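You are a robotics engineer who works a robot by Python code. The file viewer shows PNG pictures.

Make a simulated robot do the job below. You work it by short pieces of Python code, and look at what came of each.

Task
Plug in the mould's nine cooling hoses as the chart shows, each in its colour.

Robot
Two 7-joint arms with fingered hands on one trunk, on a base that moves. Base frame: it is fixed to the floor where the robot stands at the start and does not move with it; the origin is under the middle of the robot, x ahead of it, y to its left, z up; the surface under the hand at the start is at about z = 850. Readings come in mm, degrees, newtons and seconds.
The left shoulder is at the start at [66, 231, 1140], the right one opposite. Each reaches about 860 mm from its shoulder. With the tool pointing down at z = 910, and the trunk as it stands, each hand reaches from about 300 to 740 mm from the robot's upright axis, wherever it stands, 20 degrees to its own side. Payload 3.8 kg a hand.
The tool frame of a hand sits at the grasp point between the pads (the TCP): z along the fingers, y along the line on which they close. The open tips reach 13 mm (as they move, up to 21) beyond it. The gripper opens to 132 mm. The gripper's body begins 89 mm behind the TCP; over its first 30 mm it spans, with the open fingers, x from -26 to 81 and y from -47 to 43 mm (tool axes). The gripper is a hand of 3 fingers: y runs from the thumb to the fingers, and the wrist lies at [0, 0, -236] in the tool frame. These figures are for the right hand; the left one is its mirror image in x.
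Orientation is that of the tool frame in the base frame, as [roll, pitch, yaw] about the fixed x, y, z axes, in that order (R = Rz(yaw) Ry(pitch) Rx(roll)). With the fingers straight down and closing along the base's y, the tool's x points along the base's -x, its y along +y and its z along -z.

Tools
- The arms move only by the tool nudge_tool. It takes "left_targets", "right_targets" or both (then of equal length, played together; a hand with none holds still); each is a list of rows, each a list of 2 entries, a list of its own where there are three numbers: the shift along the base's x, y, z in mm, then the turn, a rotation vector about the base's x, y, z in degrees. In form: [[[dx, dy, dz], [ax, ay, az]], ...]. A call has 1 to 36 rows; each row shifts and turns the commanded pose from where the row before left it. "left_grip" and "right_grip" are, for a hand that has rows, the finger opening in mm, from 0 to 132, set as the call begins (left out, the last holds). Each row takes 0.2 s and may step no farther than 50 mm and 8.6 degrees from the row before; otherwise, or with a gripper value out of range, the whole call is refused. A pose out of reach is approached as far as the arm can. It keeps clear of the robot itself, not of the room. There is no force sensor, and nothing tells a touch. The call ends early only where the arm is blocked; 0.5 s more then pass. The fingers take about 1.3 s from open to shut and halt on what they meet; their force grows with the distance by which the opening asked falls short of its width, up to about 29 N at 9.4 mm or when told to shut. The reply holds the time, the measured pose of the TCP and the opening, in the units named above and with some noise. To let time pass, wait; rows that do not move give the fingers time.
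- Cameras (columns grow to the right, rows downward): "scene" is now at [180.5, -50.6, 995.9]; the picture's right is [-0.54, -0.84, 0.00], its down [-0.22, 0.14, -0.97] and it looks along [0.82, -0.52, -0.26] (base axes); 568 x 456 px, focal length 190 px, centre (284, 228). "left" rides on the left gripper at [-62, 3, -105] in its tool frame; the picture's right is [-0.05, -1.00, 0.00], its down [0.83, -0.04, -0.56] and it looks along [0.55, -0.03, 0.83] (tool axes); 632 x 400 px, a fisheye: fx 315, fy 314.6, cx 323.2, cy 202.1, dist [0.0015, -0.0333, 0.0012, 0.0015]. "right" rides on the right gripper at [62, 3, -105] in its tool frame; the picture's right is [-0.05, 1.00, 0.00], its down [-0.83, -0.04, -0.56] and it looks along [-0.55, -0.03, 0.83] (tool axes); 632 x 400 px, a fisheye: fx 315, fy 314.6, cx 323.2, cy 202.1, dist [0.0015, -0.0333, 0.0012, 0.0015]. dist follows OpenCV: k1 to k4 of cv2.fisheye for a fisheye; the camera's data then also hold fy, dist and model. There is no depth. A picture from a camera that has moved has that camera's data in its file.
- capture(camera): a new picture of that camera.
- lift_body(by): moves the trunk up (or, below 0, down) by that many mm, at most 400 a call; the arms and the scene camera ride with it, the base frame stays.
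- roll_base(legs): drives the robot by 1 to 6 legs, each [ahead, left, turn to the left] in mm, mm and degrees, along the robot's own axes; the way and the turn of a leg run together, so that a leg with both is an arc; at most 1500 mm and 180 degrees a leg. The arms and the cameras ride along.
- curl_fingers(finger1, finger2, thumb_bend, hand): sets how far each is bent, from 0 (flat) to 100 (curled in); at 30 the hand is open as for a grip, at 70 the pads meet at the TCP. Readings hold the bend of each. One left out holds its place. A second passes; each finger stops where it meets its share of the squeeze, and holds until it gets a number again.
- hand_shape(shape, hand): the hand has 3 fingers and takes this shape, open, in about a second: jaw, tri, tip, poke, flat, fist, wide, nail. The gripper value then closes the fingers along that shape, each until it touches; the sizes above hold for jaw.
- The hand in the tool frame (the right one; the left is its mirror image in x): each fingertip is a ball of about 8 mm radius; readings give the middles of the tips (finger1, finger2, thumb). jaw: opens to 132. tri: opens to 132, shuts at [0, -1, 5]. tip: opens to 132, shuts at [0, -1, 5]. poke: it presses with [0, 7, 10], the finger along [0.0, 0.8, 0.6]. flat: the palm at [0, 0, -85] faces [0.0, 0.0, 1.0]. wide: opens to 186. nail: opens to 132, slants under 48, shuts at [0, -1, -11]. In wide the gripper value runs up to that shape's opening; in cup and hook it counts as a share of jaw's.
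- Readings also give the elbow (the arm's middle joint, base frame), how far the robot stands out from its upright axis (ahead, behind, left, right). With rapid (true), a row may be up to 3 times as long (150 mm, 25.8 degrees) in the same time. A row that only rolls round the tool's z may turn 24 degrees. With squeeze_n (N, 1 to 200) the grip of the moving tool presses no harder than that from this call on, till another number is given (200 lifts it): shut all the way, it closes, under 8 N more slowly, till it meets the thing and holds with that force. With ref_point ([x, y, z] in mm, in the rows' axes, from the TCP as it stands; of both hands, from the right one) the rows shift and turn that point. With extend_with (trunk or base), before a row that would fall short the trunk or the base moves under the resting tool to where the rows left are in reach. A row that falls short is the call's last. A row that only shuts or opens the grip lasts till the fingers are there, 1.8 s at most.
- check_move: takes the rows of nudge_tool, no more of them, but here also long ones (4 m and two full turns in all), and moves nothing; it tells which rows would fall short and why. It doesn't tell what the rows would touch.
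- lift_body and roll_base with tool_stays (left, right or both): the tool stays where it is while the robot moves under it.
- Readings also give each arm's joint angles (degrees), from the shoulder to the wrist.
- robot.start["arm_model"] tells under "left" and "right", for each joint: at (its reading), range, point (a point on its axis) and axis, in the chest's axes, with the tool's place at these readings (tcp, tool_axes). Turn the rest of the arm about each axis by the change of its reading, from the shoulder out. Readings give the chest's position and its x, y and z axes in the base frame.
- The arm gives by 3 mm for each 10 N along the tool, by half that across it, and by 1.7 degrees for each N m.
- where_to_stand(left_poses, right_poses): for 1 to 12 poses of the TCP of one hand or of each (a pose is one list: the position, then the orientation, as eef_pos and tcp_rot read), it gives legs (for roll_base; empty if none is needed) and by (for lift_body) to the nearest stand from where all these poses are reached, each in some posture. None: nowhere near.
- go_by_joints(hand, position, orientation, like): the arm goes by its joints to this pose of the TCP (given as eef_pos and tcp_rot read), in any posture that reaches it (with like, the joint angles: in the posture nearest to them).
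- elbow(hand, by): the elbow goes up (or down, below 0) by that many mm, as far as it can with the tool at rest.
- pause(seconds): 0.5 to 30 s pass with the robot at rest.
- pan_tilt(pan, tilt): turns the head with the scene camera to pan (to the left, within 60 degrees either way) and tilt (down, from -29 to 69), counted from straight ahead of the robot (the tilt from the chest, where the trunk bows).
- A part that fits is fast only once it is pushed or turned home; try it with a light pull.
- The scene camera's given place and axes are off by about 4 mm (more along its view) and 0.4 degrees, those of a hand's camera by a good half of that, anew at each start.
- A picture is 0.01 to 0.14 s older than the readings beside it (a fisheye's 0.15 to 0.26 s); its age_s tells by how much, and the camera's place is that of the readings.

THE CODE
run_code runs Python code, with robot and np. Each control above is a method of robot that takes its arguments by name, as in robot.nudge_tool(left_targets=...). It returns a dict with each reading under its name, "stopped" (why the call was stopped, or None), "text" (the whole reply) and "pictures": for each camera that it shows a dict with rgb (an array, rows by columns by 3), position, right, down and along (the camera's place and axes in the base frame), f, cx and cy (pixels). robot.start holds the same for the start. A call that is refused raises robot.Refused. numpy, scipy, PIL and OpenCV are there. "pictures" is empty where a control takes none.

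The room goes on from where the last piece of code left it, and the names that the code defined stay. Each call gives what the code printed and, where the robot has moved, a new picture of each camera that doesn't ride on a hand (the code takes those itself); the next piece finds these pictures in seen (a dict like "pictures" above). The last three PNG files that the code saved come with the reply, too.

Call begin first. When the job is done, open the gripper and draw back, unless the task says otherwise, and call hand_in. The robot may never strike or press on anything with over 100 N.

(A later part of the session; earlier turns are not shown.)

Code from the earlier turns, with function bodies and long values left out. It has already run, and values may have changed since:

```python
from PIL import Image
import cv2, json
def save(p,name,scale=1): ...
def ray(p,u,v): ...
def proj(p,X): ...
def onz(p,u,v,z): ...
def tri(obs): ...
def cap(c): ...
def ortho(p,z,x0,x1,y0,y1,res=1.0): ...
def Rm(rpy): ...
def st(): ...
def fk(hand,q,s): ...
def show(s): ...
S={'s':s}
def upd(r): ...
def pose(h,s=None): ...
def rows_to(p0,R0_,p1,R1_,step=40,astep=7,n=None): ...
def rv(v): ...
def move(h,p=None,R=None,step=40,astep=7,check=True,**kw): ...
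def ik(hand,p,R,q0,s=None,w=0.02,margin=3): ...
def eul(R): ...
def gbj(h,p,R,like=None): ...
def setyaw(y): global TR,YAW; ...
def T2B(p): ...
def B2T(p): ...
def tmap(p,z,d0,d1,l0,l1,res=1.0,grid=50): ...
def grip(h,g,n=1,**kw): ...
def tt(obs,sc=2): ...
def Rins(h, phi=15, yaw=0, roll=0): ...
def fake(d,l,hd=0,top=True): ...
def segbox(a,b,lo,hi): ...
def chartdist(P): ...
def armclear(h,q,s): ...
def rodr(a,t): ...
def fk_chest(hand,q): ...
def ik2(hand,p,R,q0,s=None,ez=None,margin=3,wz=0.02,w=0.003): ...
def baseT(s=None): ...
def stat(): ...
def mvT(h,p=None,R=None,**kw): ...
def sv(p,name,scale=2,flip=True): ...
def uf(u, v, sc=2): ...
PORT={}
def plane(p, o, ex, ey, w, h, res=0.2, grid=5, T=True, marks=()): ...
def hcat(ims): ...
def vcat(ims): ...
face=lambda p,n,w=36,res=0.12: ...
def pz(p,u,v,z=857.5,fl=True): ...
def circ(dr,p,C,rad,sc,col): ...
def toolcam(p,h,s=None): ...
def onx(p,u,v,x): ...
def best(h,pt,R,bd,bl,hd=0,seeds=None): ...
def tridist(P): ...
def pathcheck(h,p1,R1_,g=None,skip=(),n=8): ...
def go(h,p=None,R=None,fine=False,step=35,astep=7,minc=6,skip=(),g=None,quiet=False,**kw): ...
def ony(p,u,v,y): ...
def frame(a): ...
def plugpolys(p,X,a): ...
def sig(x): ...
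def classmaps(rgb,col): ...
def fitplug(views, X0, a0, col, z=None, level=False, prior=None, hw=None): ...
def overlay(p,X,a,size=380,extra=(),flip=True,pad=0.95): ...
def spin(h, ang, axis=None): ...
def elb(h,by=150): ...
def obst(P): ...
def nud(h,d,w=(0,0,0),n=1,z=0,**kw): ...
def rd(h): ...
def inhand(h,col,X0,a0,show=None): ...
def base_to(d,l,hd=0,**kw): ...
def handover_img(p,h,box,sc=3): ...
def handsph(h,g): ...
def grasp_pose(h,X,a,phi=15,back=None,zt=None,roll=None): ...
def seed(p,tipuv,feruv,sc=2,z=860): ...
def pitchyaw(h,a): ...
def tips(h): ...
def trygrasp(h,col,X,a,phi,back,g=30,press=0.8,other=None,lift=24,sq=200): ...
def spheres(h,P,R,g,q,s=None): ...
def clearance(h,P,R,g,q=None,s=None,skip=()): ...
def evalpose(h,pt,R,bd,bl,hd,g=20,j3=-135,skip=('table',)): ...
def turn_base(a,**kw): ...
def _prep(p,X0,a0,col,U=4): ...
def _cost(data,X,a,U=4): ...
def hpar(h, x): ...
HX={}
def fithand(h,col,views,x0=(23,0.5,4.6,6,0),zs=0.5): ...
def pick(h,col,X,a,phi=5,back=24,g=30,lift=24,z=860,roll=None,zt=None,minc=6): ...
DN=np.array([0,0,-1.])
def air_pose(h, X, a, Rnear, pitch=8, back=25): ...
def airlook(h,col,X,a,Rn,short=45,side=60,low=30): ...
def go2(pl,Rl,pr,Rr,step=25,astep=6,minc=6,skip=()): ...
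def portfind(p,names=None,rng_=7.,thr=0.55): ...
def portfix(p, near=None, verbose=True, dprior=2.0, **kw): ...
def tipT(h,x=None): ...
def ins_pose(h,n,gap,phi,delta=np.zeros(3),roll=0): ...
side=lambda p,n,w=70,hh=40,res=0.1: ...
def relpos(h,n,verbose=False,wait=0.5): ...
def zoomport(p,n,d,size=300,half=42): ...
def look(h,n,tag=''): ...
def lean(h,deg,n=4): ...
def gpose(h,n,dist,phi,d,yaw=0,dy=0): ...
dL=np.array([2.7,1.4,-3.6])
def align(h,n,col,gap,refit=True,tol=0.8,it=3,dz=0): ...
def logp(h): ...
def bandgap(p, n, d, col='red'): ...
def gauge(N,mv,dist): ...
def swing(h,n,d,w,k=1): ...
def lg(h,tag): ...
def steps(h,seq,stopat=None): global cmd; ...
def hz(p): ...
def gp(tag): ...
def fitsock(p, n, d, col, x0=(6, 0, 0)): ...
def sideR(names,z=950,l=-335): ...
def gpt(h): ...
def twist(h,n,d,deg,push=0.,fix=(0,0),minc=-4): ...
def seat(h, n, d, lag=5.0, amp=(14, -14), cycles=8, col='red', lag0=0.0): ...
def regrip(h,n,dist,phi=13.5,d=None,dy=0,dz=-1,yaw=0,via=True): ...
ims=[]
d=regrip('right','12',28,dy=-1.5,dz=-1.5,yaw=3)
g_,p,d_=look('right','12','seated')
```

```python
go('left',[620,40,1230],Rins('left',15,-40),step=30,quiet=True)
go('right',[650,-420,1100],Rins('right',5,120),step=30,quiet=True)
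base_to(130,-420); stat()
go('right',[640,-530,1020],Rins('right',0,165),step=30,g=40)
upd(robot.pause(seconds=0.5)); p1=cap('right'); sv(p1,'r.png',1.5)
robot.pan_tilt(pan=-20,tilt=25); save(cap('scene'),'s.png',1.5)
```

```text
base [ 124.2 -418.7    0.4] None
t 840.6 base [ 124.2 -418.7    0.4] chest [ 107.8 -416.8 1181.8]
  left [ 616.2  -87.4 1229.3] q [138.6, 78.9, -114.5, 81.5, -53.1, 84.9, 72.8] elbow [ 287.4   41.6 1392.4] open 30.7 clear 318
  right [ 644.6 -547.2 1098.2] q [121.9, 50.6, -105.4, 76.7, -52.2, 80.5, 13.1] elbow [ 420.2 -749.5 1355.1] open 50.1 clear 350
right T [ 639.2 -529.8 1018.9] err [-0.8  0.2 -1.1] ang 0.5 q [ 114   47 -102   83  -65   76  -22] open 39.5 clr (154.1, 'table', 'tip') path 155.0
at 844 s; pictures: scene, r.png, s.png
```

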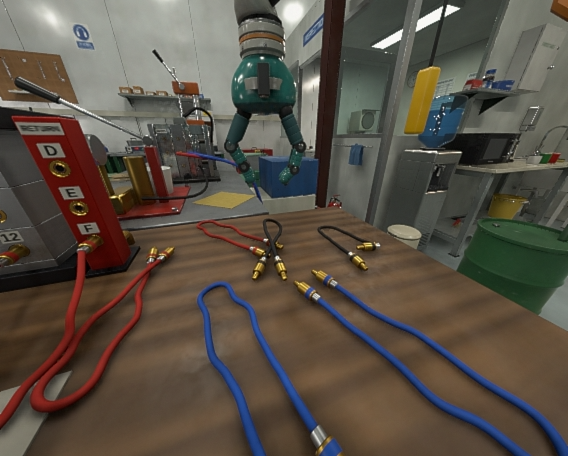

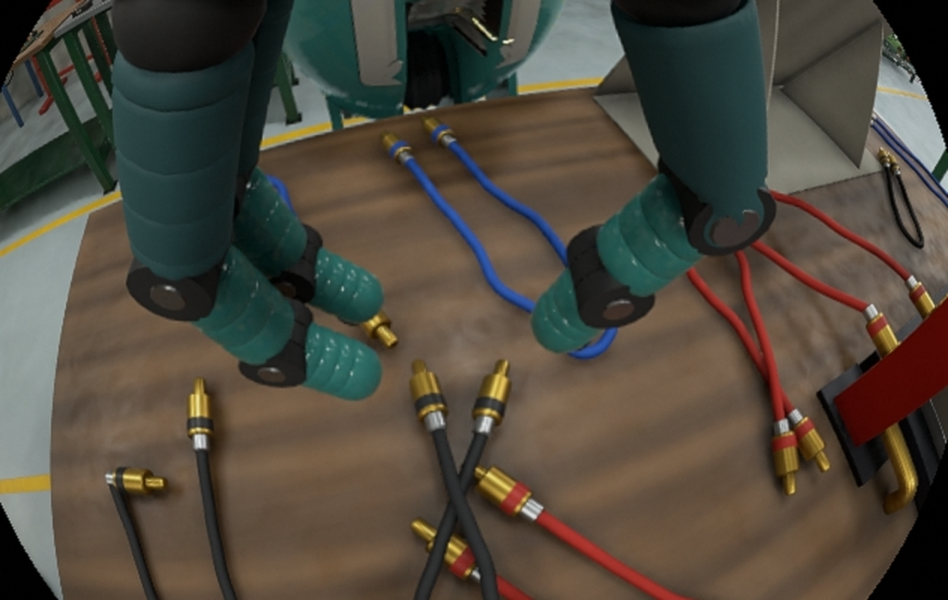

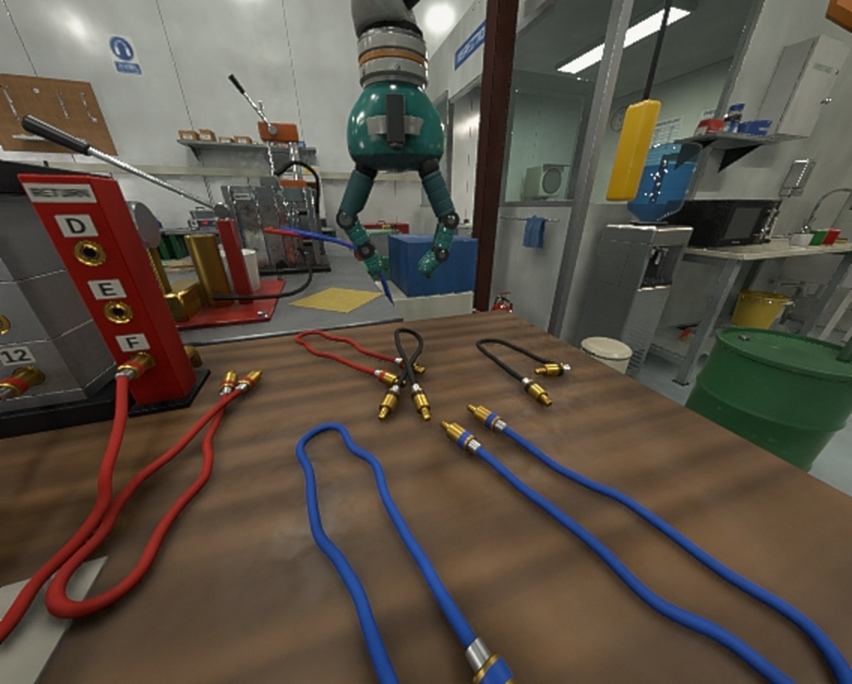

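```python
sc1=cap('scene')
go('right',[610,-590,960],Rins('right',0,110),step=30)
upd(robot.pause(seconds=0.5)); p2=cap('right')
Xk,ak=seed(p1,(418,361),(436,428),1.5,z=868); ak=ak+[0,0,-0.25]
Xk,ak,f=fitplug([p1,p2],Xk,ak,'black'); Xk,ak,f=fitplug([p1,p2],Xk,ak,'black'); print(B2T(Xk),B2T(ak)*100,f)
hcat([overlay(p_,Xk,ak,330) for p_ in [p1,p2]]+[overlay(sc1,Xk,ak,330,flip=False)]).save('v0.png')
```

```text
right T [ 608.6 -589.5  959.9] err [-1.4  0.5 -0.1] ang 0.4 q [ 115   55 -114   96  -66   62   33] open 39.5 clr (94.8, 'table', 'tip') path 95.0
[ 578.8 -536.6  854.8] [-97.5   0.4 -22.1] -15.065205546326537
at 847 s; pictures: scene, v0.png
```

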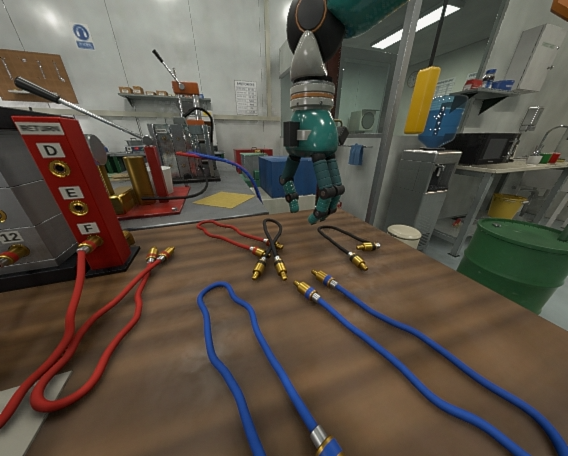

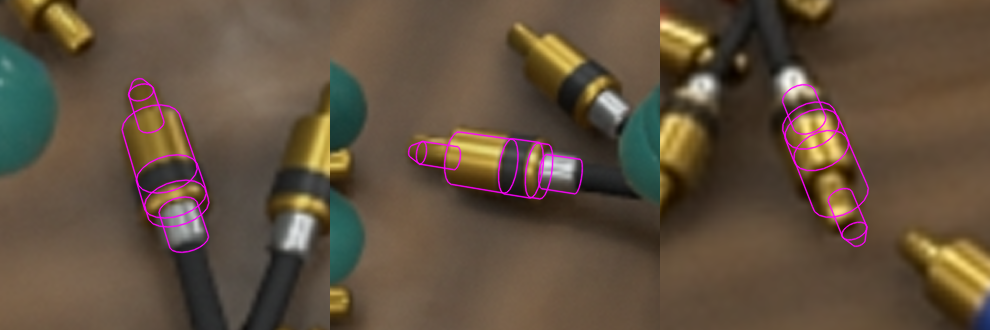

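```python
Xk,ak,f=fitplug([p1,p2],Xk,ak,'black',z=859.6); print(B2T(Xk),B2T(ak)*100,f)
def pick3(h,col,X,a,z=None,pitch=7,back=23,g=25,yawnear=None,extra=()):
    aT=B2T(a); Rn=Rins(h,0,np.degrees(np.arctan2(aT[1],aT[0])))
    P,R=air_pose(h,X,a,Rn,pitch,back)
    go(h,B2T(P-30*R[:,2]),R,fine=True,g=g,skip=('table',),quiet=True)
    A2=cap(h); X,a,f=fitplug([A2]+list(extra),X,a,col,z=z); print('plug',B2T(X),B2T(a)*100,round(f,1)); ims=[overlay(A2,X,a,330)]
    P,R=air_pose(h,X,a,Rn,pitch,back)
    go(h,B2T(P),R,step=10,fine=True,skip=('table',),minc=3); print('tips',tips(h)[:,2])
    v=toolcam(cap(h),h); ims.append(overlay(v,*fithand(h,col,[v],x0=(back,0,4.6,pitch,0)),330))
    grip(h,0,n=5,squeeze_n=200); rd(h)
    nud(h,[0,0,24],n=4,z=2); rd(h); v=toolcam(cap(h),h)
    ims.append(overlay(v,*fithand(h,col,[v],x0=HX[h]),330)); hcat(ims).save('v0.png')
    return X,a
Xk,ak=pick3('right','black',Xk,ak,z=859.6,extra=[p2])
```

```text
[ 578.8 -538.1  859.6] [-99.   -3.  -13.8] -13.201656612737736
plug [ 579.4 -537.7  859.6] [-99.5  -0.5  -9.7] -17.4
right T [ 602.4 -535.6  865.3] err [ 0.   2.  -1.1] ang 0.2 q [ 102   44 -109   90  -75   59  -30] open 24.2 clr (32.8, 'table', 'md') path 34.0
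tips [859.  858.4 861.3]
right in hand: back 26.2 y 0.9 z 4.2 pitch 13.2 yaw -4.4 f -12.1
right [ 602.4 -535.7  865.1] [-179.7, 1.6, -20.2] open 10.8 [[12.0, 9.1, 4.8], [-12.2, 13.5, 4.4], [-0.1, -14.8, 3.8]]
right [ 602.7 -537.7  890.7] [-179.8, 1.2, -20.6] open 10.8 [[12.0, 9.1, 4.8], [-12.2, 13.5, 4.4], [-0.1, -14.8, 3.8]]
right in hand: back 27.8 y 2.2 z 4.6 pitch 16.1 yaw -2.5 f -11.1
at 860 s; pictures: scene, v0.png
```

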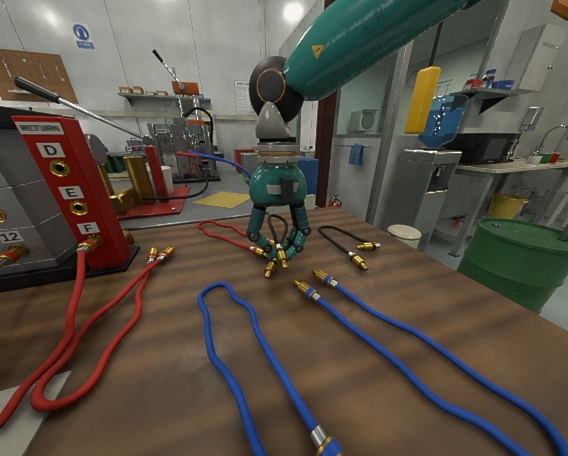

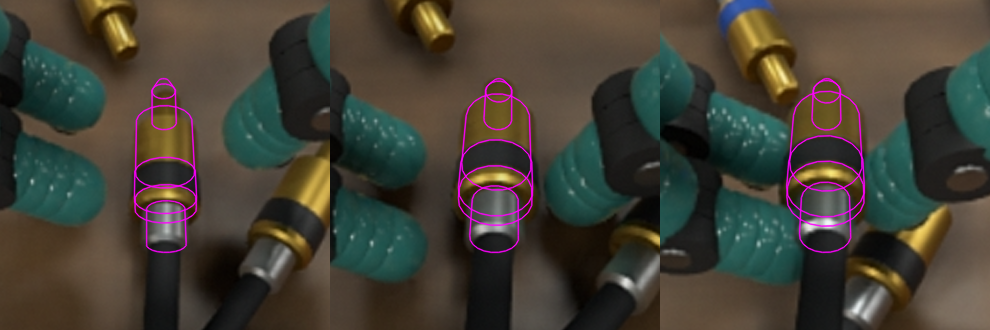

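```python
nud('right',[0,0,-24],n=5,z=1); grip('right',24,n=3)
v=cap('right'); Xk,ak,f=fitplug([v],Xk,ak+[0,0,-0.08],'black',z=859.6); print(B2T(Xk),B2T(ak)*100,f)
aT=B2T(ak); aT[2]=-0.25; ak=T2B(aT/np.linalg.norm(aT))
P,R=air_pose('right',Xk,ak,pose('right')[1],6,22)
go('right',B2T(P),R,step=6,fine=True,skip=('table',),minc=3); print('tips',tips('right')[:,2])
v=toolcam(cap('right'),'right'); ims=[overlay(v,*fithand('right','black',[v],x0=(22,0,4.6,6,0)),330)]
grip('right',0,n=5); nud('right',[0,0,24],n=4,z=2); rd('right'); v=toolcam(cap('right'),'right')
ims.append(overlay(v,*fithand('right','black',[v],x0=HX['right']),330)); hcat(ims).save('v0.png')
```

```text
[ 580.2 -542.4  859.6] [-98.7   2.3 -15.6] -12.848783847862466
right T [ 600.5 -541.8  869.2] err [-0.4  1.2 -0.3] ang 0.4 q [ 106   48 -113  102  -89   51  -14] open 24.4 clr (34.5, 'table', 'md') path 34.7
tips [864.  860.4 863.9]
right in hand: back 15.1 y -7.0 z 5.0 pitch -2.7 yaw -9.5 f -15.9
right [ 601.4 -541.6  893.1] [-179.0, -8.1, -22.1] open 0.0 [[12.1, 1.6, 3.1], [-12.0, 0.6, 3.2], [-0.3, -0.3, 0.7]]
right in hand: back 30.7 y -8.3 z 4.6 pitch -40.2 yaw -37.7 f 2.1
at 877 s; pictures: scene, v0.png
```

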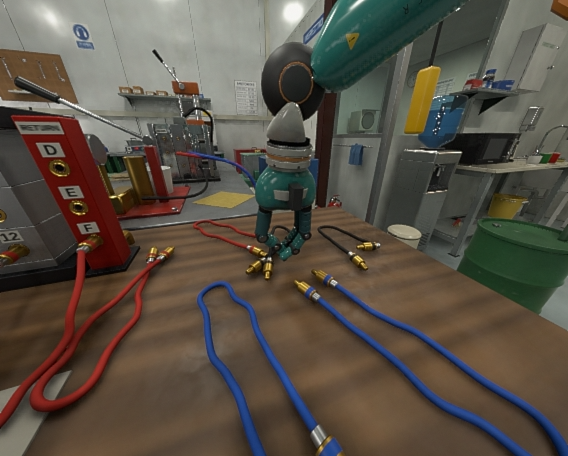

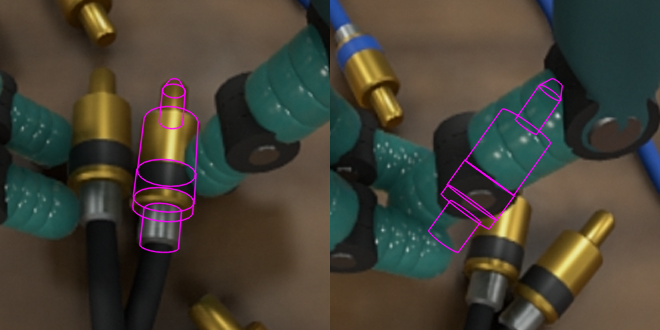

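```python
go('right',[630,-535,950],Rins('right',0,170),step=20,g=50,skip=('table',))
upd(robot.pause(seconds=0.5)); p1=cap('right')
go('right',[610,-590,950],Rins('right',0,100),step=30)
upd(robot.pause(seconds=0.5)); p2=cap('right')
def crop(p,box,sc=3,flip=True):
    a=p['rgb'][::-1,::-1] if flip else p['rgb']; x0,y0,x1,y1=box
    return Image.fromarray(a[y0:y1,x0:x1]).resize(((x1-x0)*sc,(y1-y0)*sc),Image.LANCZOS)
hcat([crop(p1,(200,150,440,400),2),crop(p2,(200,150,440,400),2)]).save('v0.png')
```

```text
right T [ 628.6 -534.3  949.9] err [-1.4  0.7 -0.1] ang 0.5 q [ 109   47 -105   88  -69   67  -24] open 49.8 clr (99.0, 'table', 'tip') path 65.7
right T [ 609.9 -592.6  948.9] err [-0.1 -2.6 -1.1] ang 0.3 q [ 115   54 -117   95  -65   60   41] open 49.6 clr (83.9, 'table', 'tip') path 84.5
at 881 s; pictures: scene, v0.png
```

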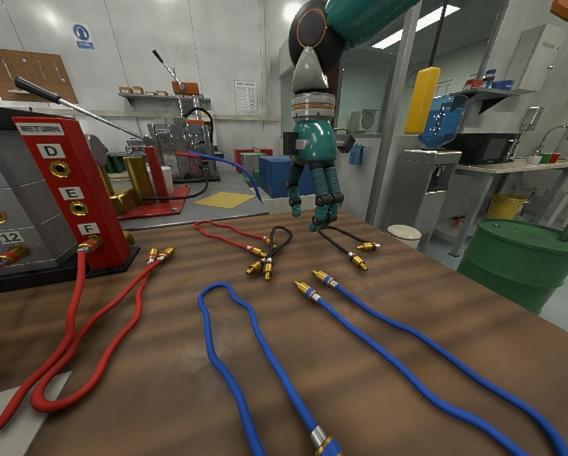

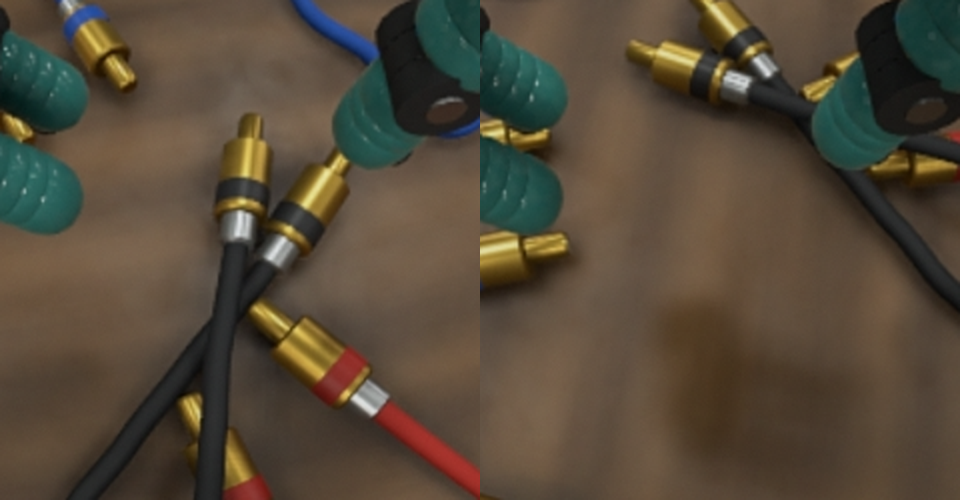

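```python
go('right',[600,-660,990],Rins('right',0,150),step=30,quiet=True)
go('right',[590,-683,950],Rins('right',3,180),step=30,g=30)
upd(robot.pause(seconds=0.5)); p1=cap('right')
Xk,ak,f=fitplug([p1],T2B([552,-685,860]),T2B([-1,0,0]),'black',level=True,z=860); print(B2T(Xk),B2T(ak)*100,f)
Xk,ak=pick('right','black',Xk,ak,phi=4,back=24.5)
```

```text
right T [ 589.3 -684.   948. ] err [-0.7 -1.  -2. ] ang 0.3 q [ 109   69 -111   99  -70   67  -47] open 30.7 clr (82.4, 'table', 'tip') path 84.4
[ 554.1 -687.5  860. ] [-99.9   3.7   0. ] -10.034029831021693
plug [ 554.8 -686.8  860. ] [-99.9   3.5   0. ] -13.4
aim [ 579.2 -687.8  864.8] 178.0 4.0
right T [ 578.1 -687.4  869.5] err [-1.1  0.4  0.7] ang 0.5 q [ 102   63 -114   98  -76   61  -40] open 30.6 clr (34.9, 'table', 'md') path 33.8
tips z [860.1 861.6 858.7]
right [ 580.  -687.4  865.4] [176.6, 3.8, -22.8] open 13.6 [[12.7, 10.3, 4.4], [-12.1, 12.1, 4.3], [0.3, -14.9, 3.5]]
right [ 578.5 -687.4  887.5] [176.4, 4.1, -22.9] open 12.8 [[12.7, 10.3, 4.4], [-12.1, 12.1, 4.3], [0.3, -14.9, 3.5]]
right in hand: back 25.1 y 1.4 z 4.9 pitch 6.4 yaw -3.5 f -12.8
at 898 s; pictures: scene, v0.png
```

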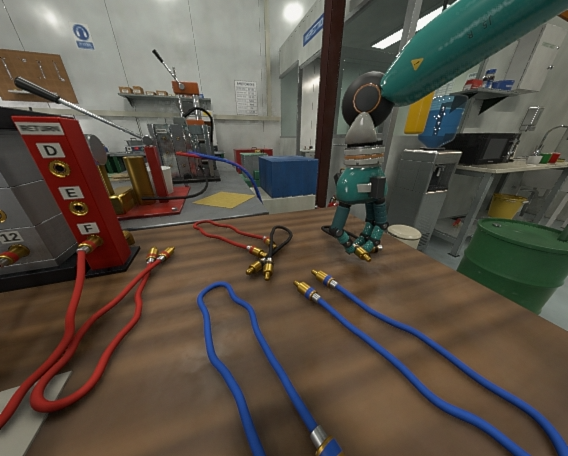

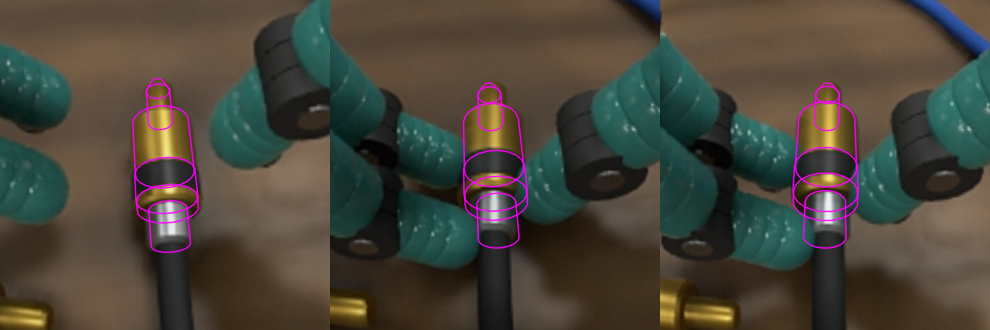

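```python
go('right',[590,-690,1050],Rins('right',5,170),step=20,skip=('table',),quiet=True)
go('right',[590,-640,1230],Rins('right',15,110),step=25,quiet=True)
go('right',[560,-540,1400],Rins('right',50,70),step=25,quiet=True)
go('right',[560,-470,1520],Rins('right',75,60),step=25)
for pt in [[530,-500,1230],[530,-450,1230]]:
  for yw in [90,110,130]:
    Rt=Rins('left',-84,yw); Pt=np.array(pt)-60*B2T(Rt[:,2])
    q,e,an=ik2('left',T2B(Pt),Rt,[11,63,-5,103,-39,58,-150],ez=1100,wz=0.01); print(pt,yw,np.round(q),round(e,1),round(an,1),B2T(fk('left',q,S['s'])[2][3]),clearance('left',T2B(Pt),Rt,30,q)[0])
robot.pan_tilt(pan=-10,tilt=-25); upd(robot.pause(seconds=1)); i3=cap('scene')
```

```text
right T [ 562.4 -468.2 1518.7] err [ 2.4  1.8 -1.3] ang 0.3 q [ 155   78 -102   92  -28   41   75] open 12.8 clr (335.0, 'table', 'upper') path 333.8
[530, -500, 1230] 90 [  62.   49.  -26.  113.  -61.   46. -120.] 0.0 0.0 [ 395.9    8.3 1100. ] (14.4, 'chart', 'fore')
[530, -500, 1230] 110 [  60.   52.  -25.  134. -109.   42.  -69.] 0.0 0.0 [ 383.    23.6 1098.1] (29.0, 'chart', 'upper')
[530, -500, 1230] 130 [ 115.   69.  -85.  141.   19.  -37. -169.] 31.1 5.2 [ 364.6   16.3 1342.4] (109.7, 'chart', 'px')
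[530, -450, 1230] 90 [  57.   54.  -21.  113.  -53.   50. -126.] 0.0 0.0 [ 369.6   39.2 1100. ] (27.0, 'chart', 'fore')
[530, -450, 1230] 110 [ 52.  59. -17. 134. -95.  39. -81.] 0.0 0.0 [ 343.1   63.4 1099.2] (64.2, 'chart', 'upper')
[530, -450, 1230] 130 [ 161.   69. -144.  141.  -42.  -31. -101.] 32.2 6.8 [ 261.8  -10.8 1460.2] (101.2, 'chart', 'mj')
at 911 s; pictures: scene
```

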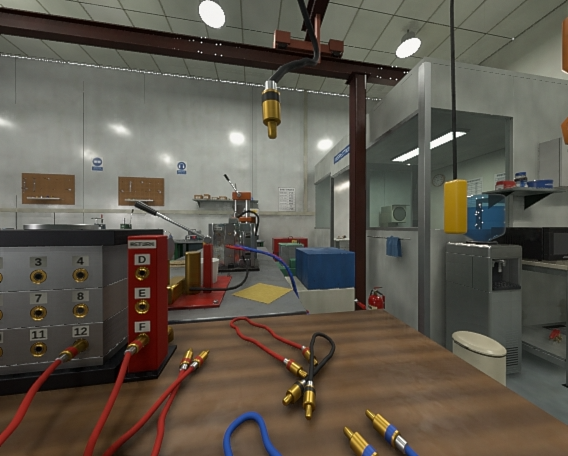

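```python
def hang_est(p,u,v,col,d0=250):
    best=None
    for dd in [0.8*d0,d0,1.25*d0]:
        X,a,f=fitplug([p],np.array(p['position'])+ray(p,u,v)*dd,DN,col)
        if best is None or f<best[2]: best=(X,a,f)
    print(B2T(best[0]),B2T(best[1])*100,best[2]); return best[0]
Xa=hang_est(i3,272,123,'black',230)
Rt=Rins('left',-84,100); Pt=B2T(Xa)+[0,0,24]-130*B2T(Rt[:,2])
q,e,an=ik2('left',T2B(Pt),Rt,[60,60,-30,110,-50,50,-140],ez=1220,wz=0.02); print(Pt,q,e,an,B2T(fk('left',q,S['s'])[2][3]),clearance('left',T2B(Pt),Rt,30,q)[0])
stat()
```

```text
[ 521.8 -449.2 1224.6] [  9.9  -6.  -99.3] -7.3324385816381
[ 499.4 -321.9 1262.2] [  57.2   88.   -29.5  124.8  -18.4   32.2 -146.6] 0.00014062715068491108 6.748961511626819e-05 [ 260.9  123.8 1219.5] (116.0, 'chart', 'box')
t 910.8 base [ 124.2 -418.8    0.4] chest [ 109.4 -417.2 1183.3]
  left [ 615.6  -87.5 1229.1] q [138.8, 79.1, -114.5, 81.6, -53.2, 85.0, 72.9] elbow [ 291.6   39.3 1392.8] open 30.7 clear 319
  right [ 562.2 -468.1 1519. ] q [154.8, 77.6, -102.1, 92.0, -27.5, 40.6, 75.0] elbow [ 261.7 -850.7 1433.8] open 12.8 clear 471
at 911 s; pictures: none, as the robot has not moved
```

```python
def approach(h,col,Xa,Rt,q0,ez,far=200,sc=None):
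    Pt=B2T(Xa)+[0,0,24]-far*B2T(Rt[:,2])
    q,e,an=ik2(h,T2B(Pt),Rt,q0,ez=ez,wz=0.02); print(Pt,q,round(e,1),clearance(h,T2B(Pt),Rt,30,q)[0])
    assert e<1
    gbj(h,T2B(Pt),Rt,q)
    go(h,B2T(Xa)+[0,0,5]-120*B2T(Rt[:,2]),Rt,g=30)
    upd(robot.pause(seconds=1)); p=cap(h); s_=cap('scene')
    return p,s_
p,s_=approach('left','black',Xa,Rt,q,1220)
sv(p,'l.png',1,flip=False); print(proj(p,Xa),proj(s_,Xa))
```

```text
[ 487.3 -253.3 1269.5] [  32.9   94.    -5.9  119.9   -9.1   44.5 -154.5] 0.0 (125.3, 'chart', 'box')
left stopped None at [ 368.2 -408.2 1270.2] err [1.2 0.3 0.7] ang 0.3 q [-6.3, 120.6, 16.7, 117.1, -149.8, -50.1, -10.6] elbow [204.3, 34.4, 1342.1]
left T [ 501.  -332.5 1240.7] err [-0.1 -0.8 -1.5] ang 0.3 q [ -25  134   32  120 -128  -43  -32] open 30.7 clr (94.7, 'chart', 'box') path 95.9
[322.2 106.7] [271.2 122.9]
at 922 s; pictures: scene, l.png
```

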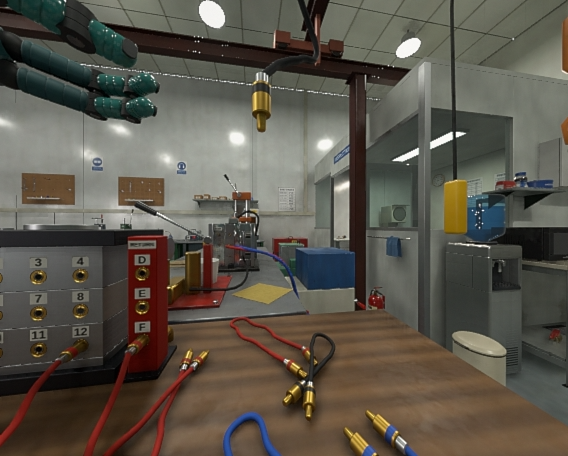

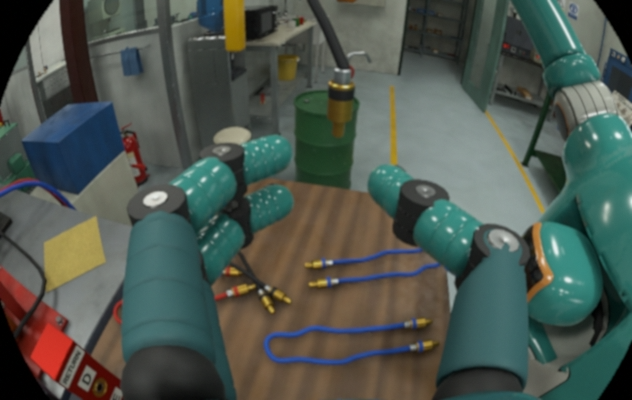

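```python
Pt=np.array([500,-300,1250.])
for ez in [1300,1380]:
    q,e,an=ik2('left',T2B(Pt),Rt,[125,80,-100,120,-100,40,-80],ez=ez,wz=0.02); print(np.round(q),round(e,1),B2T(fk('left',q,S['s'])[2][3]),clearance('left',T2B(Pt),Rt,30,q)[0])
go('left',[490,-230,1290],Rt,quiet=True)
q,e,an=ik2('left',T2B([490,-230,1290]),Rt,q,ez=1380,wz=0.02); print(np.round(q),e)
gbj('left',T2B([490,-230,1290]),Rt,q)
go('left',B2T(Xa)+[0,10,5]-120*B2T(Rt[:,2]),Rt)
upd(robot.pause(seconds=1)); p=cap('left'); s_=cap('scene'); sv(p,'l.png',1,flip=False)
```

```text
[  67.   97.  -48.  124.    3.   34. -169.] 0.0 [ 232.8  126.5 1260.7] (103.8, 'chart', 'box')
[  67.   97.  -48.  124.    3.   34. -169.] 0.0 [ 232.8  126.4 1260.9] (103.8, 'chart', 'box')
[  49.  105.  -29.  116.    8.   50. -169.] 0.03589403587341117
left stopped None at [ 377.3 -388.3 1290.6] err [-0.4 -0.6  0.6] ang 0.1 q [40.6, 106.5, -18.0, 116.0, 8.9, 50.0, -168.3] elbow [217.0, 58.8, 1278.2]
left T [ 500.6 -320.9 1241.6] err [-0.5  0.8 -0.6] ang 0.1 q [  57   89  -32  126  -15   31 -152] open 30.7 clr (95.4, 'chart', 'box') path 95.9
at 931 s; pictures: scene, l.png
```

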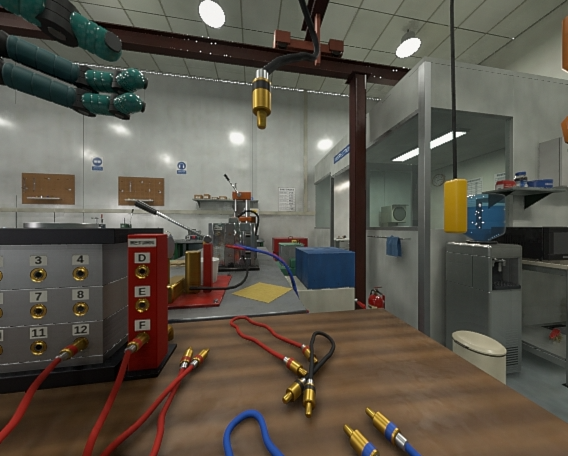

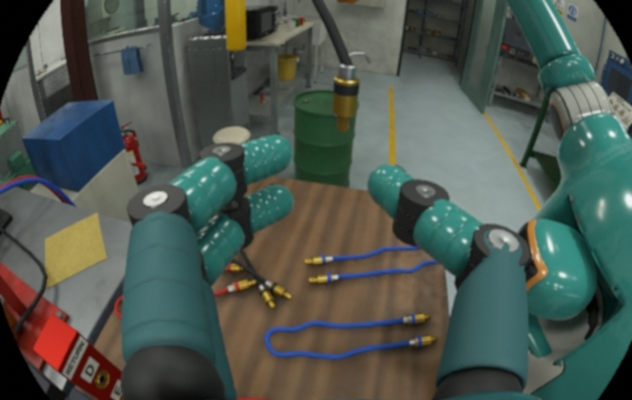

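```python
def airgrab(h,col,Xa,Rt,pitch=9,back=23.5,a0=None,close=True):
    Xa,aa,AV=airlook(h,col,Xa,DN if a0 is None else a0,Rt)
    ims=[overlay(v,Xa,aa,240,flip=False) for v in AV]
    P,R=air_pose(h,Xa,aa,Rt,pitch,back)
    go(h,B2T(P),R,step=12,fine=True,g=28)
    for it in range(2):
        vt=toolcam(cap(h),h); Xh,ah=fithand(h,col,[vt],x0=(back,0,4.6,pitch,0)); x=HX[h]
        if abs(x[1])<1.3 and abs(x[0]-back)<2.2: break
        if abs(x[1])>6 or abs(x[0]-back)>7 or it==1: close=False; break
        P_,R_=pose(h); go(h,B2T(P_+R_@(np.array([0,x[1],0])+ah*(x[0]-back)*0.7)),R,fine=True,quiet=True)
    ims.append(overlay(vt,Xh,ah,240,flip=False))
    if close:
        grip(h,0,n=5,squeeze_n=200); rd(h); vt=toolcam(cap(h),h); ims.append(overlay(vt,*fithand(h,col,[vt],x0=HX[h]),240,flip=False))
    else: print('NOT CLOSED')
    hcat(ims).save('v0.png'); return Xa,aa
Xa,e=tri([(p,345,116),(s_,262,114)]); print(B2T(Xa),e)
Xa,aa=airgrab('left','black',Xa,Rt)
```

```text
[ 506.  -438.7 1219.6] [0.5, 0.4]
plug [ 508.3 -445.  1219.4] [   1.6   -2.7 -100. ] -33.4
left T [ 506.5 -441.1 1243.1] err [-0.6 -1.2 -0.4] ang 0.1 q [  92   76  -66  128  -36   10 -130] open 28.7 clr (98.9, 'chart', 'box') path 99.1
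left in hand: back 25.7 y -0.1 z 4.6 pitch 6.8 yaw 0.1 f -16.0
left in hand: back 24.1 y 1.0 z 4.5 pitch 6.7 yaw -0.0 f -15.4
left [ 506.5 -441.  1241.4] [175.0, 82.6, 74.6] open 0.0 [[-12.4, 2.3, 2.0], [12.3, 1.6, 3.9], [0.4, -1.4, -0.2]]
left in hand: back 31.0 y 2.1 z 4.4 pitch -12.2 yaw -0.8 f -15.9
at 946 s; pictures: scene, v0.png
```

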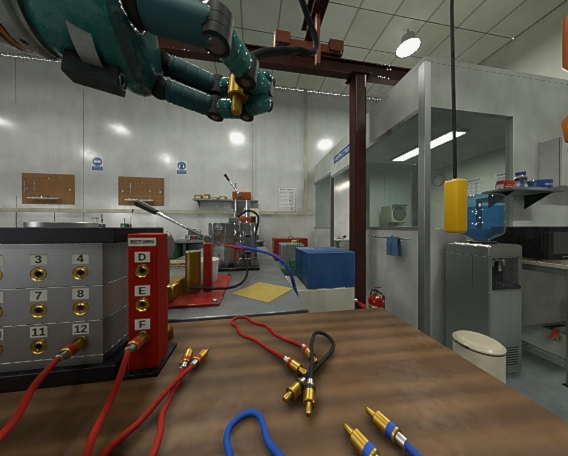

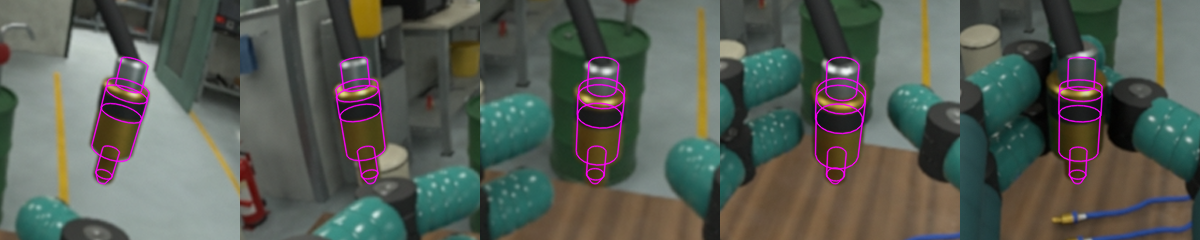

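```python
grip('left',30,n=4); upd(robot.pause(seconds=1.5))
s_=cap('scene'); p=cap('left'); vt=toolcam(p,'left'); st_=toolcam(s_,'left')
Xh,ah=fithand('left','black',[vt],x0=(24,0,4.6,7,0),zs=5)
X2,a2=fithand('left','black',[vt,st_],x0=(24,0,1,7,0),zs=5)
ft=np.array(S['s']['left_fingertips'])
def ovt(p,X,a,size=520):
    im=overlay(p,X,a,size,flip=False,pad=1.2,extra=list(ft)); return im
hcat([ovt(st_,X2,a2),ovt(vt,X2,a2)]).save('v0.png')
```

```text
left in hand: back 22.9 y 2.6 z 5.0 pitch 9.8 yaw 0.1 f -12.1
left in hand: back 16.1 y 3.0 z -4.0 pitch 12.1 yaw 0.2 f -13.9
at 949 s; pictures: scene, v0.png
```

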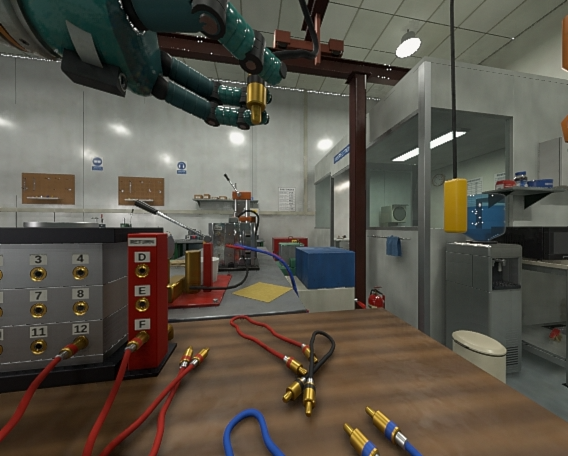

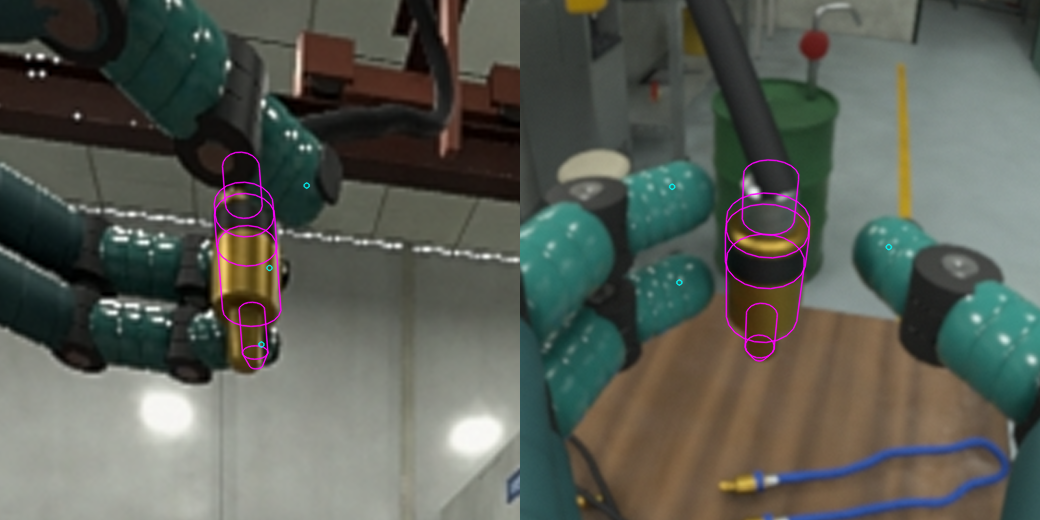

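```python
def greenmap(rgb):
    f=rgb.astype(np.float32)+4; return np.minimum(sig((f[...,1]/f[...,0]-1.3)/0.12),sig((1.25-f[...,2]/f[...,1])/0.1))
def trim(pt,h,verbose=True):
    # pt: a picture in the tool frame of hand h; returns it with its centre shifted so that the fingertip balls match
    ft=np.array(S['s'][h+'_fingertips']); U=6; c=proj(pt,ft); x0,y0=np.maximum(c.min(0).astype(int)-40,0); x1,y1=c.max(0).astype(int)+40
    G_=greenmap(cv2.resize(pt['rgb'][y0:y1,x0:x1],None,fx=U,fy=U,interpolation=cv2.INTER_CUBIC)); pin=[];pout=[]
    for t in ft:
        v=t-pt['position']; v/=np.linalg.norm(v); dr=np.array([0,-np.sign(t[1])*0.6,0.8]); e1=dr-(dr@v)*v; e1/=np.linalg.norm(e1); e2=np.cross(v,e1)
        for an in np.radians(np.arange(-100,101,10)):
            u=np.cos(an)*e1+np.sin(an)*e2
            for r_ in [5,6,7]: pin.append(t+u*r_)
            for r_ in [9,10,11]: pout.append(t+u*r_)
    pin=proj(pt,np.array(pin)); pout=proj(pt,np.array(pout))
    def samp(uv):
        m=(((uv-[x0,y0])+0.5)*U-0.5).astype(np.float32); return cv2.remap(G_,m[None,:,0],m[None,:,1],cv2.INTER_LINEAR).mean()
    g=np.arange(-7,7.01,0.25); sc=np.array([[samp(pin+[du,dv])-samp(pout+[du,dv]) for du in g] for dv in g]); i,j=np.unravel_index(sc.argmax(),sc.shape)
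    if verbose: print('trim',g[j],g[i],round(float(sc[i,j]),2))
    return g[j],g[i]
def shifted(p,s): q=dict(p); q['cx']=p['cx']+s[0]; q['cy']=p['cy']+s[1]; return q
Rt=pose('left')[1]; P0=pose('left')[0]
go('left',B2T(P0-40*Rt[:,2]),Rt,step=15,quiet=True); upd(robot.pause(seconds=1))
st_=toolcam(cap('scene'),'left'); vt=toolcam(cap('left'),'left'); sh=trim(st_,'left'); shL=trim(vt,'left')
ft=np.array(S['s']['left_fingertips']); st2=shifted(st_,sh)
X2,a2,f=fitplug([st2,vt],[16,2,42],[1,0,0.15],'black'); print(X2-23.5*a2,pitchyaw('left',a2),f)
hcat([ovt(st2,X2,a2),ovt(vt,X2,a2)]).save('v0.png')
```

```text
trim -3.75 -2.0 1.55
trim 4.25 0.25 1.67
[-3.7  1.1 42.7] (np.float64(9.979573784178017), np.float64(-0.18787775100607376)) -18.662717960210035
at 953 s; pictures: scene, v0.png
```

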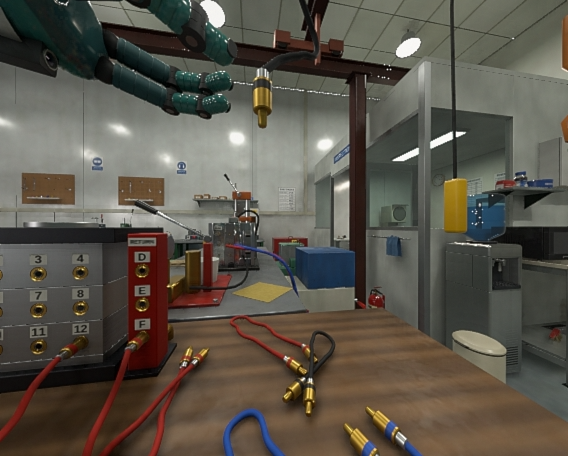

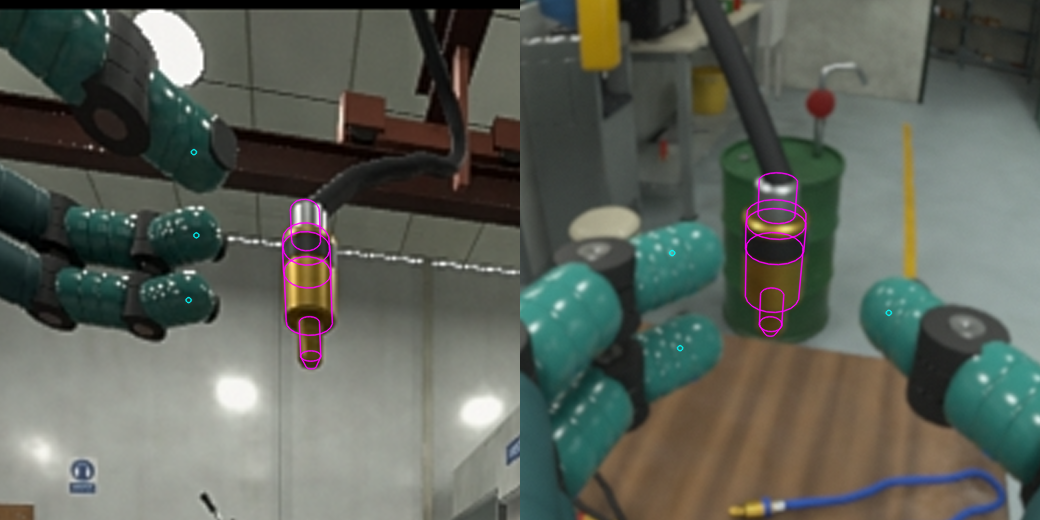

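```python
YOFF={'left':-1.0,'right':0.7}
def airfit(h,col,Xt,at,sh):
    upd(robot.pause(seconds=0.8)); st_=shifted(toolcam(cap('scene'),h),sh); vt=toolcam(cap(h),h)
    X,a,f=fitplug([st_,vt],Xt,at,col); return X,a,f,st_,vt
def airin(h,col,Xt,at,sh,pitch=9,back=23.5,close=True):
    global ft
    ok=False
    for it in range(4):
        P_,R_=pose(h); Xw=P_+R_@Xt; aw=R_@at
        P,R=air_pose(h,Xw,aw,R_,pitch,back); P=P-R[:,1]*YOFF[h]
        if abs(pitchyaw(h,at)[0]-pitch)<2.5 and abs(pitchyaw(h,at)[1])<2.5: R=R_; P=Xw-back*aw-R@np.array([0,YOFF[h],4.6])
        go(h,B2T(P),R,step=12,fine=True,quiet=True)
        P_,R_=pose(h); Xt,at,f,st_,vt=airfit(h,col,R_.T@(Xw-P_),R_.T@aw,sh); e=Xt-back*at-[0,YOFF[h],4.6]
        print('off',e,np.round(pitchyaw(h,at),1),round(f,1))
        if abs(e[0])<2 and abs(e[1])<1.5 and abs(e[2])<1.2: ok=True; break
    ft=np.array(S['s'][h+'_fingertips']); ims=[ovt(st_,Xt,at,330),ovt(vt,Xt,at,330)]
    if ok and close:
        grip(h,0,n=5,squeeze_n=200); rd(h); vt=toolcam(cap(h),h); st_=shifted(toolcam(cap('scene'),h),sh)
        Xh,ah=fithand(h,col,[vt,st_],x0=(back,0,4.6,pitch,0)); ft=np.array(S['s'][h+'_fingertips']); ims+=[ovt(st_,Xh,ah,330),ovt(vt,Xh,ah,330)]
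    else: print('NOT CLOSED')
    hcat(ims).save('v0.png'); return Xt,at
Xt,at=airin('left','black',X2,a2,sh)
```

```text
off [-0.7 -0.3 -2. ] [10.1 -0.7] -19.3
off [-0.8 -2.3  1.1] [ 9.3 -0.3] -20.4
off [ 2.  -1.5  1.2] [10.1 -0.6] -19.5
left [ 507.8 -434.5 1246.4] [174.2, 82.1, 73.4] open 11.8 [[-11.8, 11.9, 5.6], [12.5, 13.2, 4.9], [-0.1, -13.7, 3.3]]
left in hand: back 25.6 y -3.3 z 5.0 pitch 13.4 yaw -4.3 f -15.7
at 970 s; pictures: scene, v0.png
```

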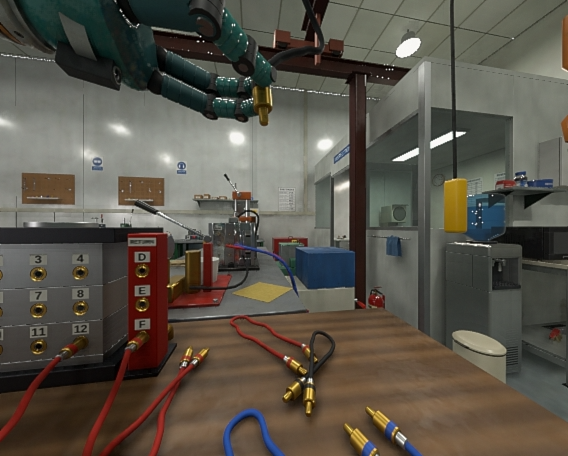

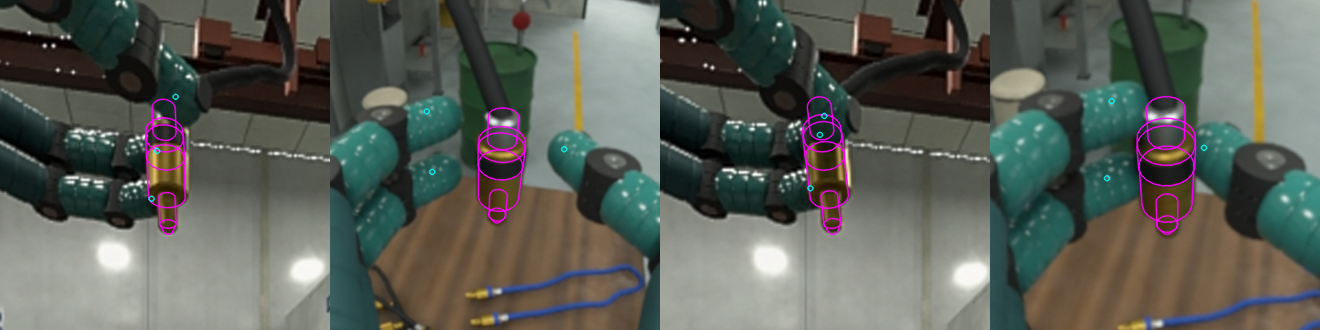

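```python
def sep(): return np.linalg.norm(pose('left')[0]-pose('right')[0])
go('right',[600,-580,1380],Rins('right',40,40),step=25); print(sep())
go2([520,-400,1280],Rins('left',-40,110),[605,-585,1290],Rins('right',25,20)); print(sep())
go2([535,-390,1280],Rins('left',0,130),[610,-575,1190],Rins('right',12,0)); print(sep())
elb('left',200)
ims=[]; robot.pan_tilt(pan=-10,tilt=-15)
for i in range(3):
    ims.append(cap('scene')); spin('left',72)
ims.append(cap('scene'))
hcat([Image.fromarray(i['rgb'][20:320,150:450]) for i in ims]).save('v0.png'); rd('left'); rd('right')
```

```text
right T [ 597.1 -580.3 1382.4] err [-2.9 -0.3  2.4] ang 0.2 q [ 152   77 -104   89  -50   73   94] open 12.8 clr (169.6, 'other tip', 'tip') path 168.8
218.1825153397953
left T [ 518.7 -398.9 1278.5] q [135  70 -89 108 -46  56 -96] open 11.9 clr (139.7, 'other mj', 'tip')
right T [ 605.2 -586.8 1288.4] q [ 150   70 -112   94  -56   74  118] open 12.8 clr (139.7, 'other tip', 'mj')
207.07416545769303
left T [ 535.3 -390.7 1280.6] q [142  40 -99  71 -42  98 -84] open 11.9 clr (74.9, 'other wrist', 'cam')
right T [ 612.2 -574.6 1191.6] q [ 143   59 -118   93  -54   73  138] open 12.7 clr (74.9, 'other cam', 'wrist')
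218.30009161702148
left elbow [ 291.8 -207.8 1501.5] q [ 160   32 -132   71  -16   88 -101] None
left q [ 155   37 -118   71  -28   92  -20]
left q [ 154   37 -118   71  -28   92   51]
left q [ 153   36 -119   71  -28   92  122]
left [ 535.3 -391.8 1281.4] [-179.7, -0.1, -34.7] open 12.1 [[-11.8, 11.9, 5.6], [12.5, 13.2, 4.9], [-0.1, -13.7, 3.3]]
right [ 609.2 -575.4 1199. ] [179.8, 12.8, 159.3] open 12.7 [[11.9, 11.0, 5.1], [-12.1, 12.1, 4.3], [-0.5, -13.6, 3.1]]
at 987 s; pictures: scene, v0.png
```

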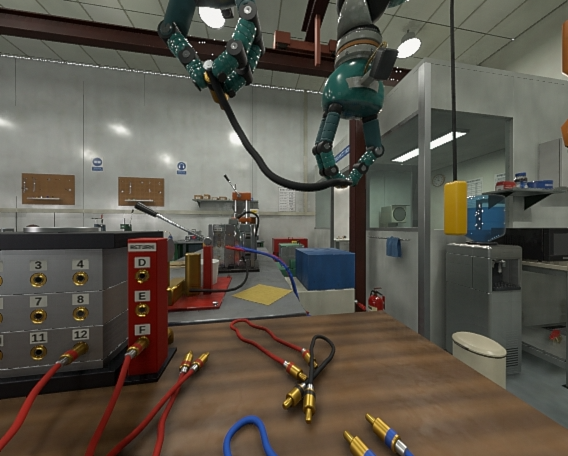

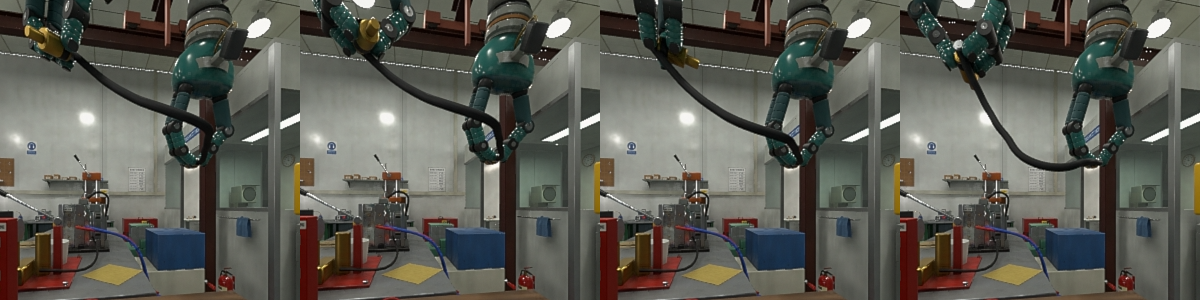

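```python
go2([640,-350,1240],Rins('left',18,3),[650,-590,1240],Rins('right',22,-5)); print(sep())
base_to(135,-140); stat()
go2([645,-81,1200],Rins('left',16,3),[655,-315,1190],Rins('right',20,-8)); print(sep())
robot.pan_tilt(pan=-5,tilt=-5); save(cap('scene'),'s.png',1.5)
```

```text
left T [ 640.7 -349.9 1239.2] q [ 150   40 -124   77  -43   71  138] open 12.2 clr (129.3, 'other mj', 'mj')
right T [ 648.2 -590.3 1241.1] q [ 148   59 -120   88  -58   72  141] open 12.7 clr (129.3, 'other mj', 'mj')
240.53513256902832
base [ 136.3 -130.7    0.7] None
t 992.2 base [ 136.3 -130.7    0.7] chest [ 116.3 -131.7 1183.9]
  left [ 650.8  -65.3 1241.9] q [150.3, 40.0, -124.2, 77.0, -42.7, 71.0, 138.0] elbow [ 346.3  123.4 1471.5] open 12.2 clear 340
  right [ 656.2 -305.  1240.7] q [147.4, 58.8, -120.3, 88.5, -58.2, 72.2, 140.6] elbow [ 336.  -487.7 1453.2] open 12.7 clear 341
left T [ 643.   -80.9 1201.2] q [ 148   38 -124   80  -43   68  141] open 12.2 clr (86.1, 'top', 'tip')
right T [ 658.2 -317.  1188.9] q [ 144   60 -123   94  -61   68  146] open 12.7 clr (96.9, 'red', 'tip')
236.9423769611506
at 995 s; pictures: scene, s.png
```

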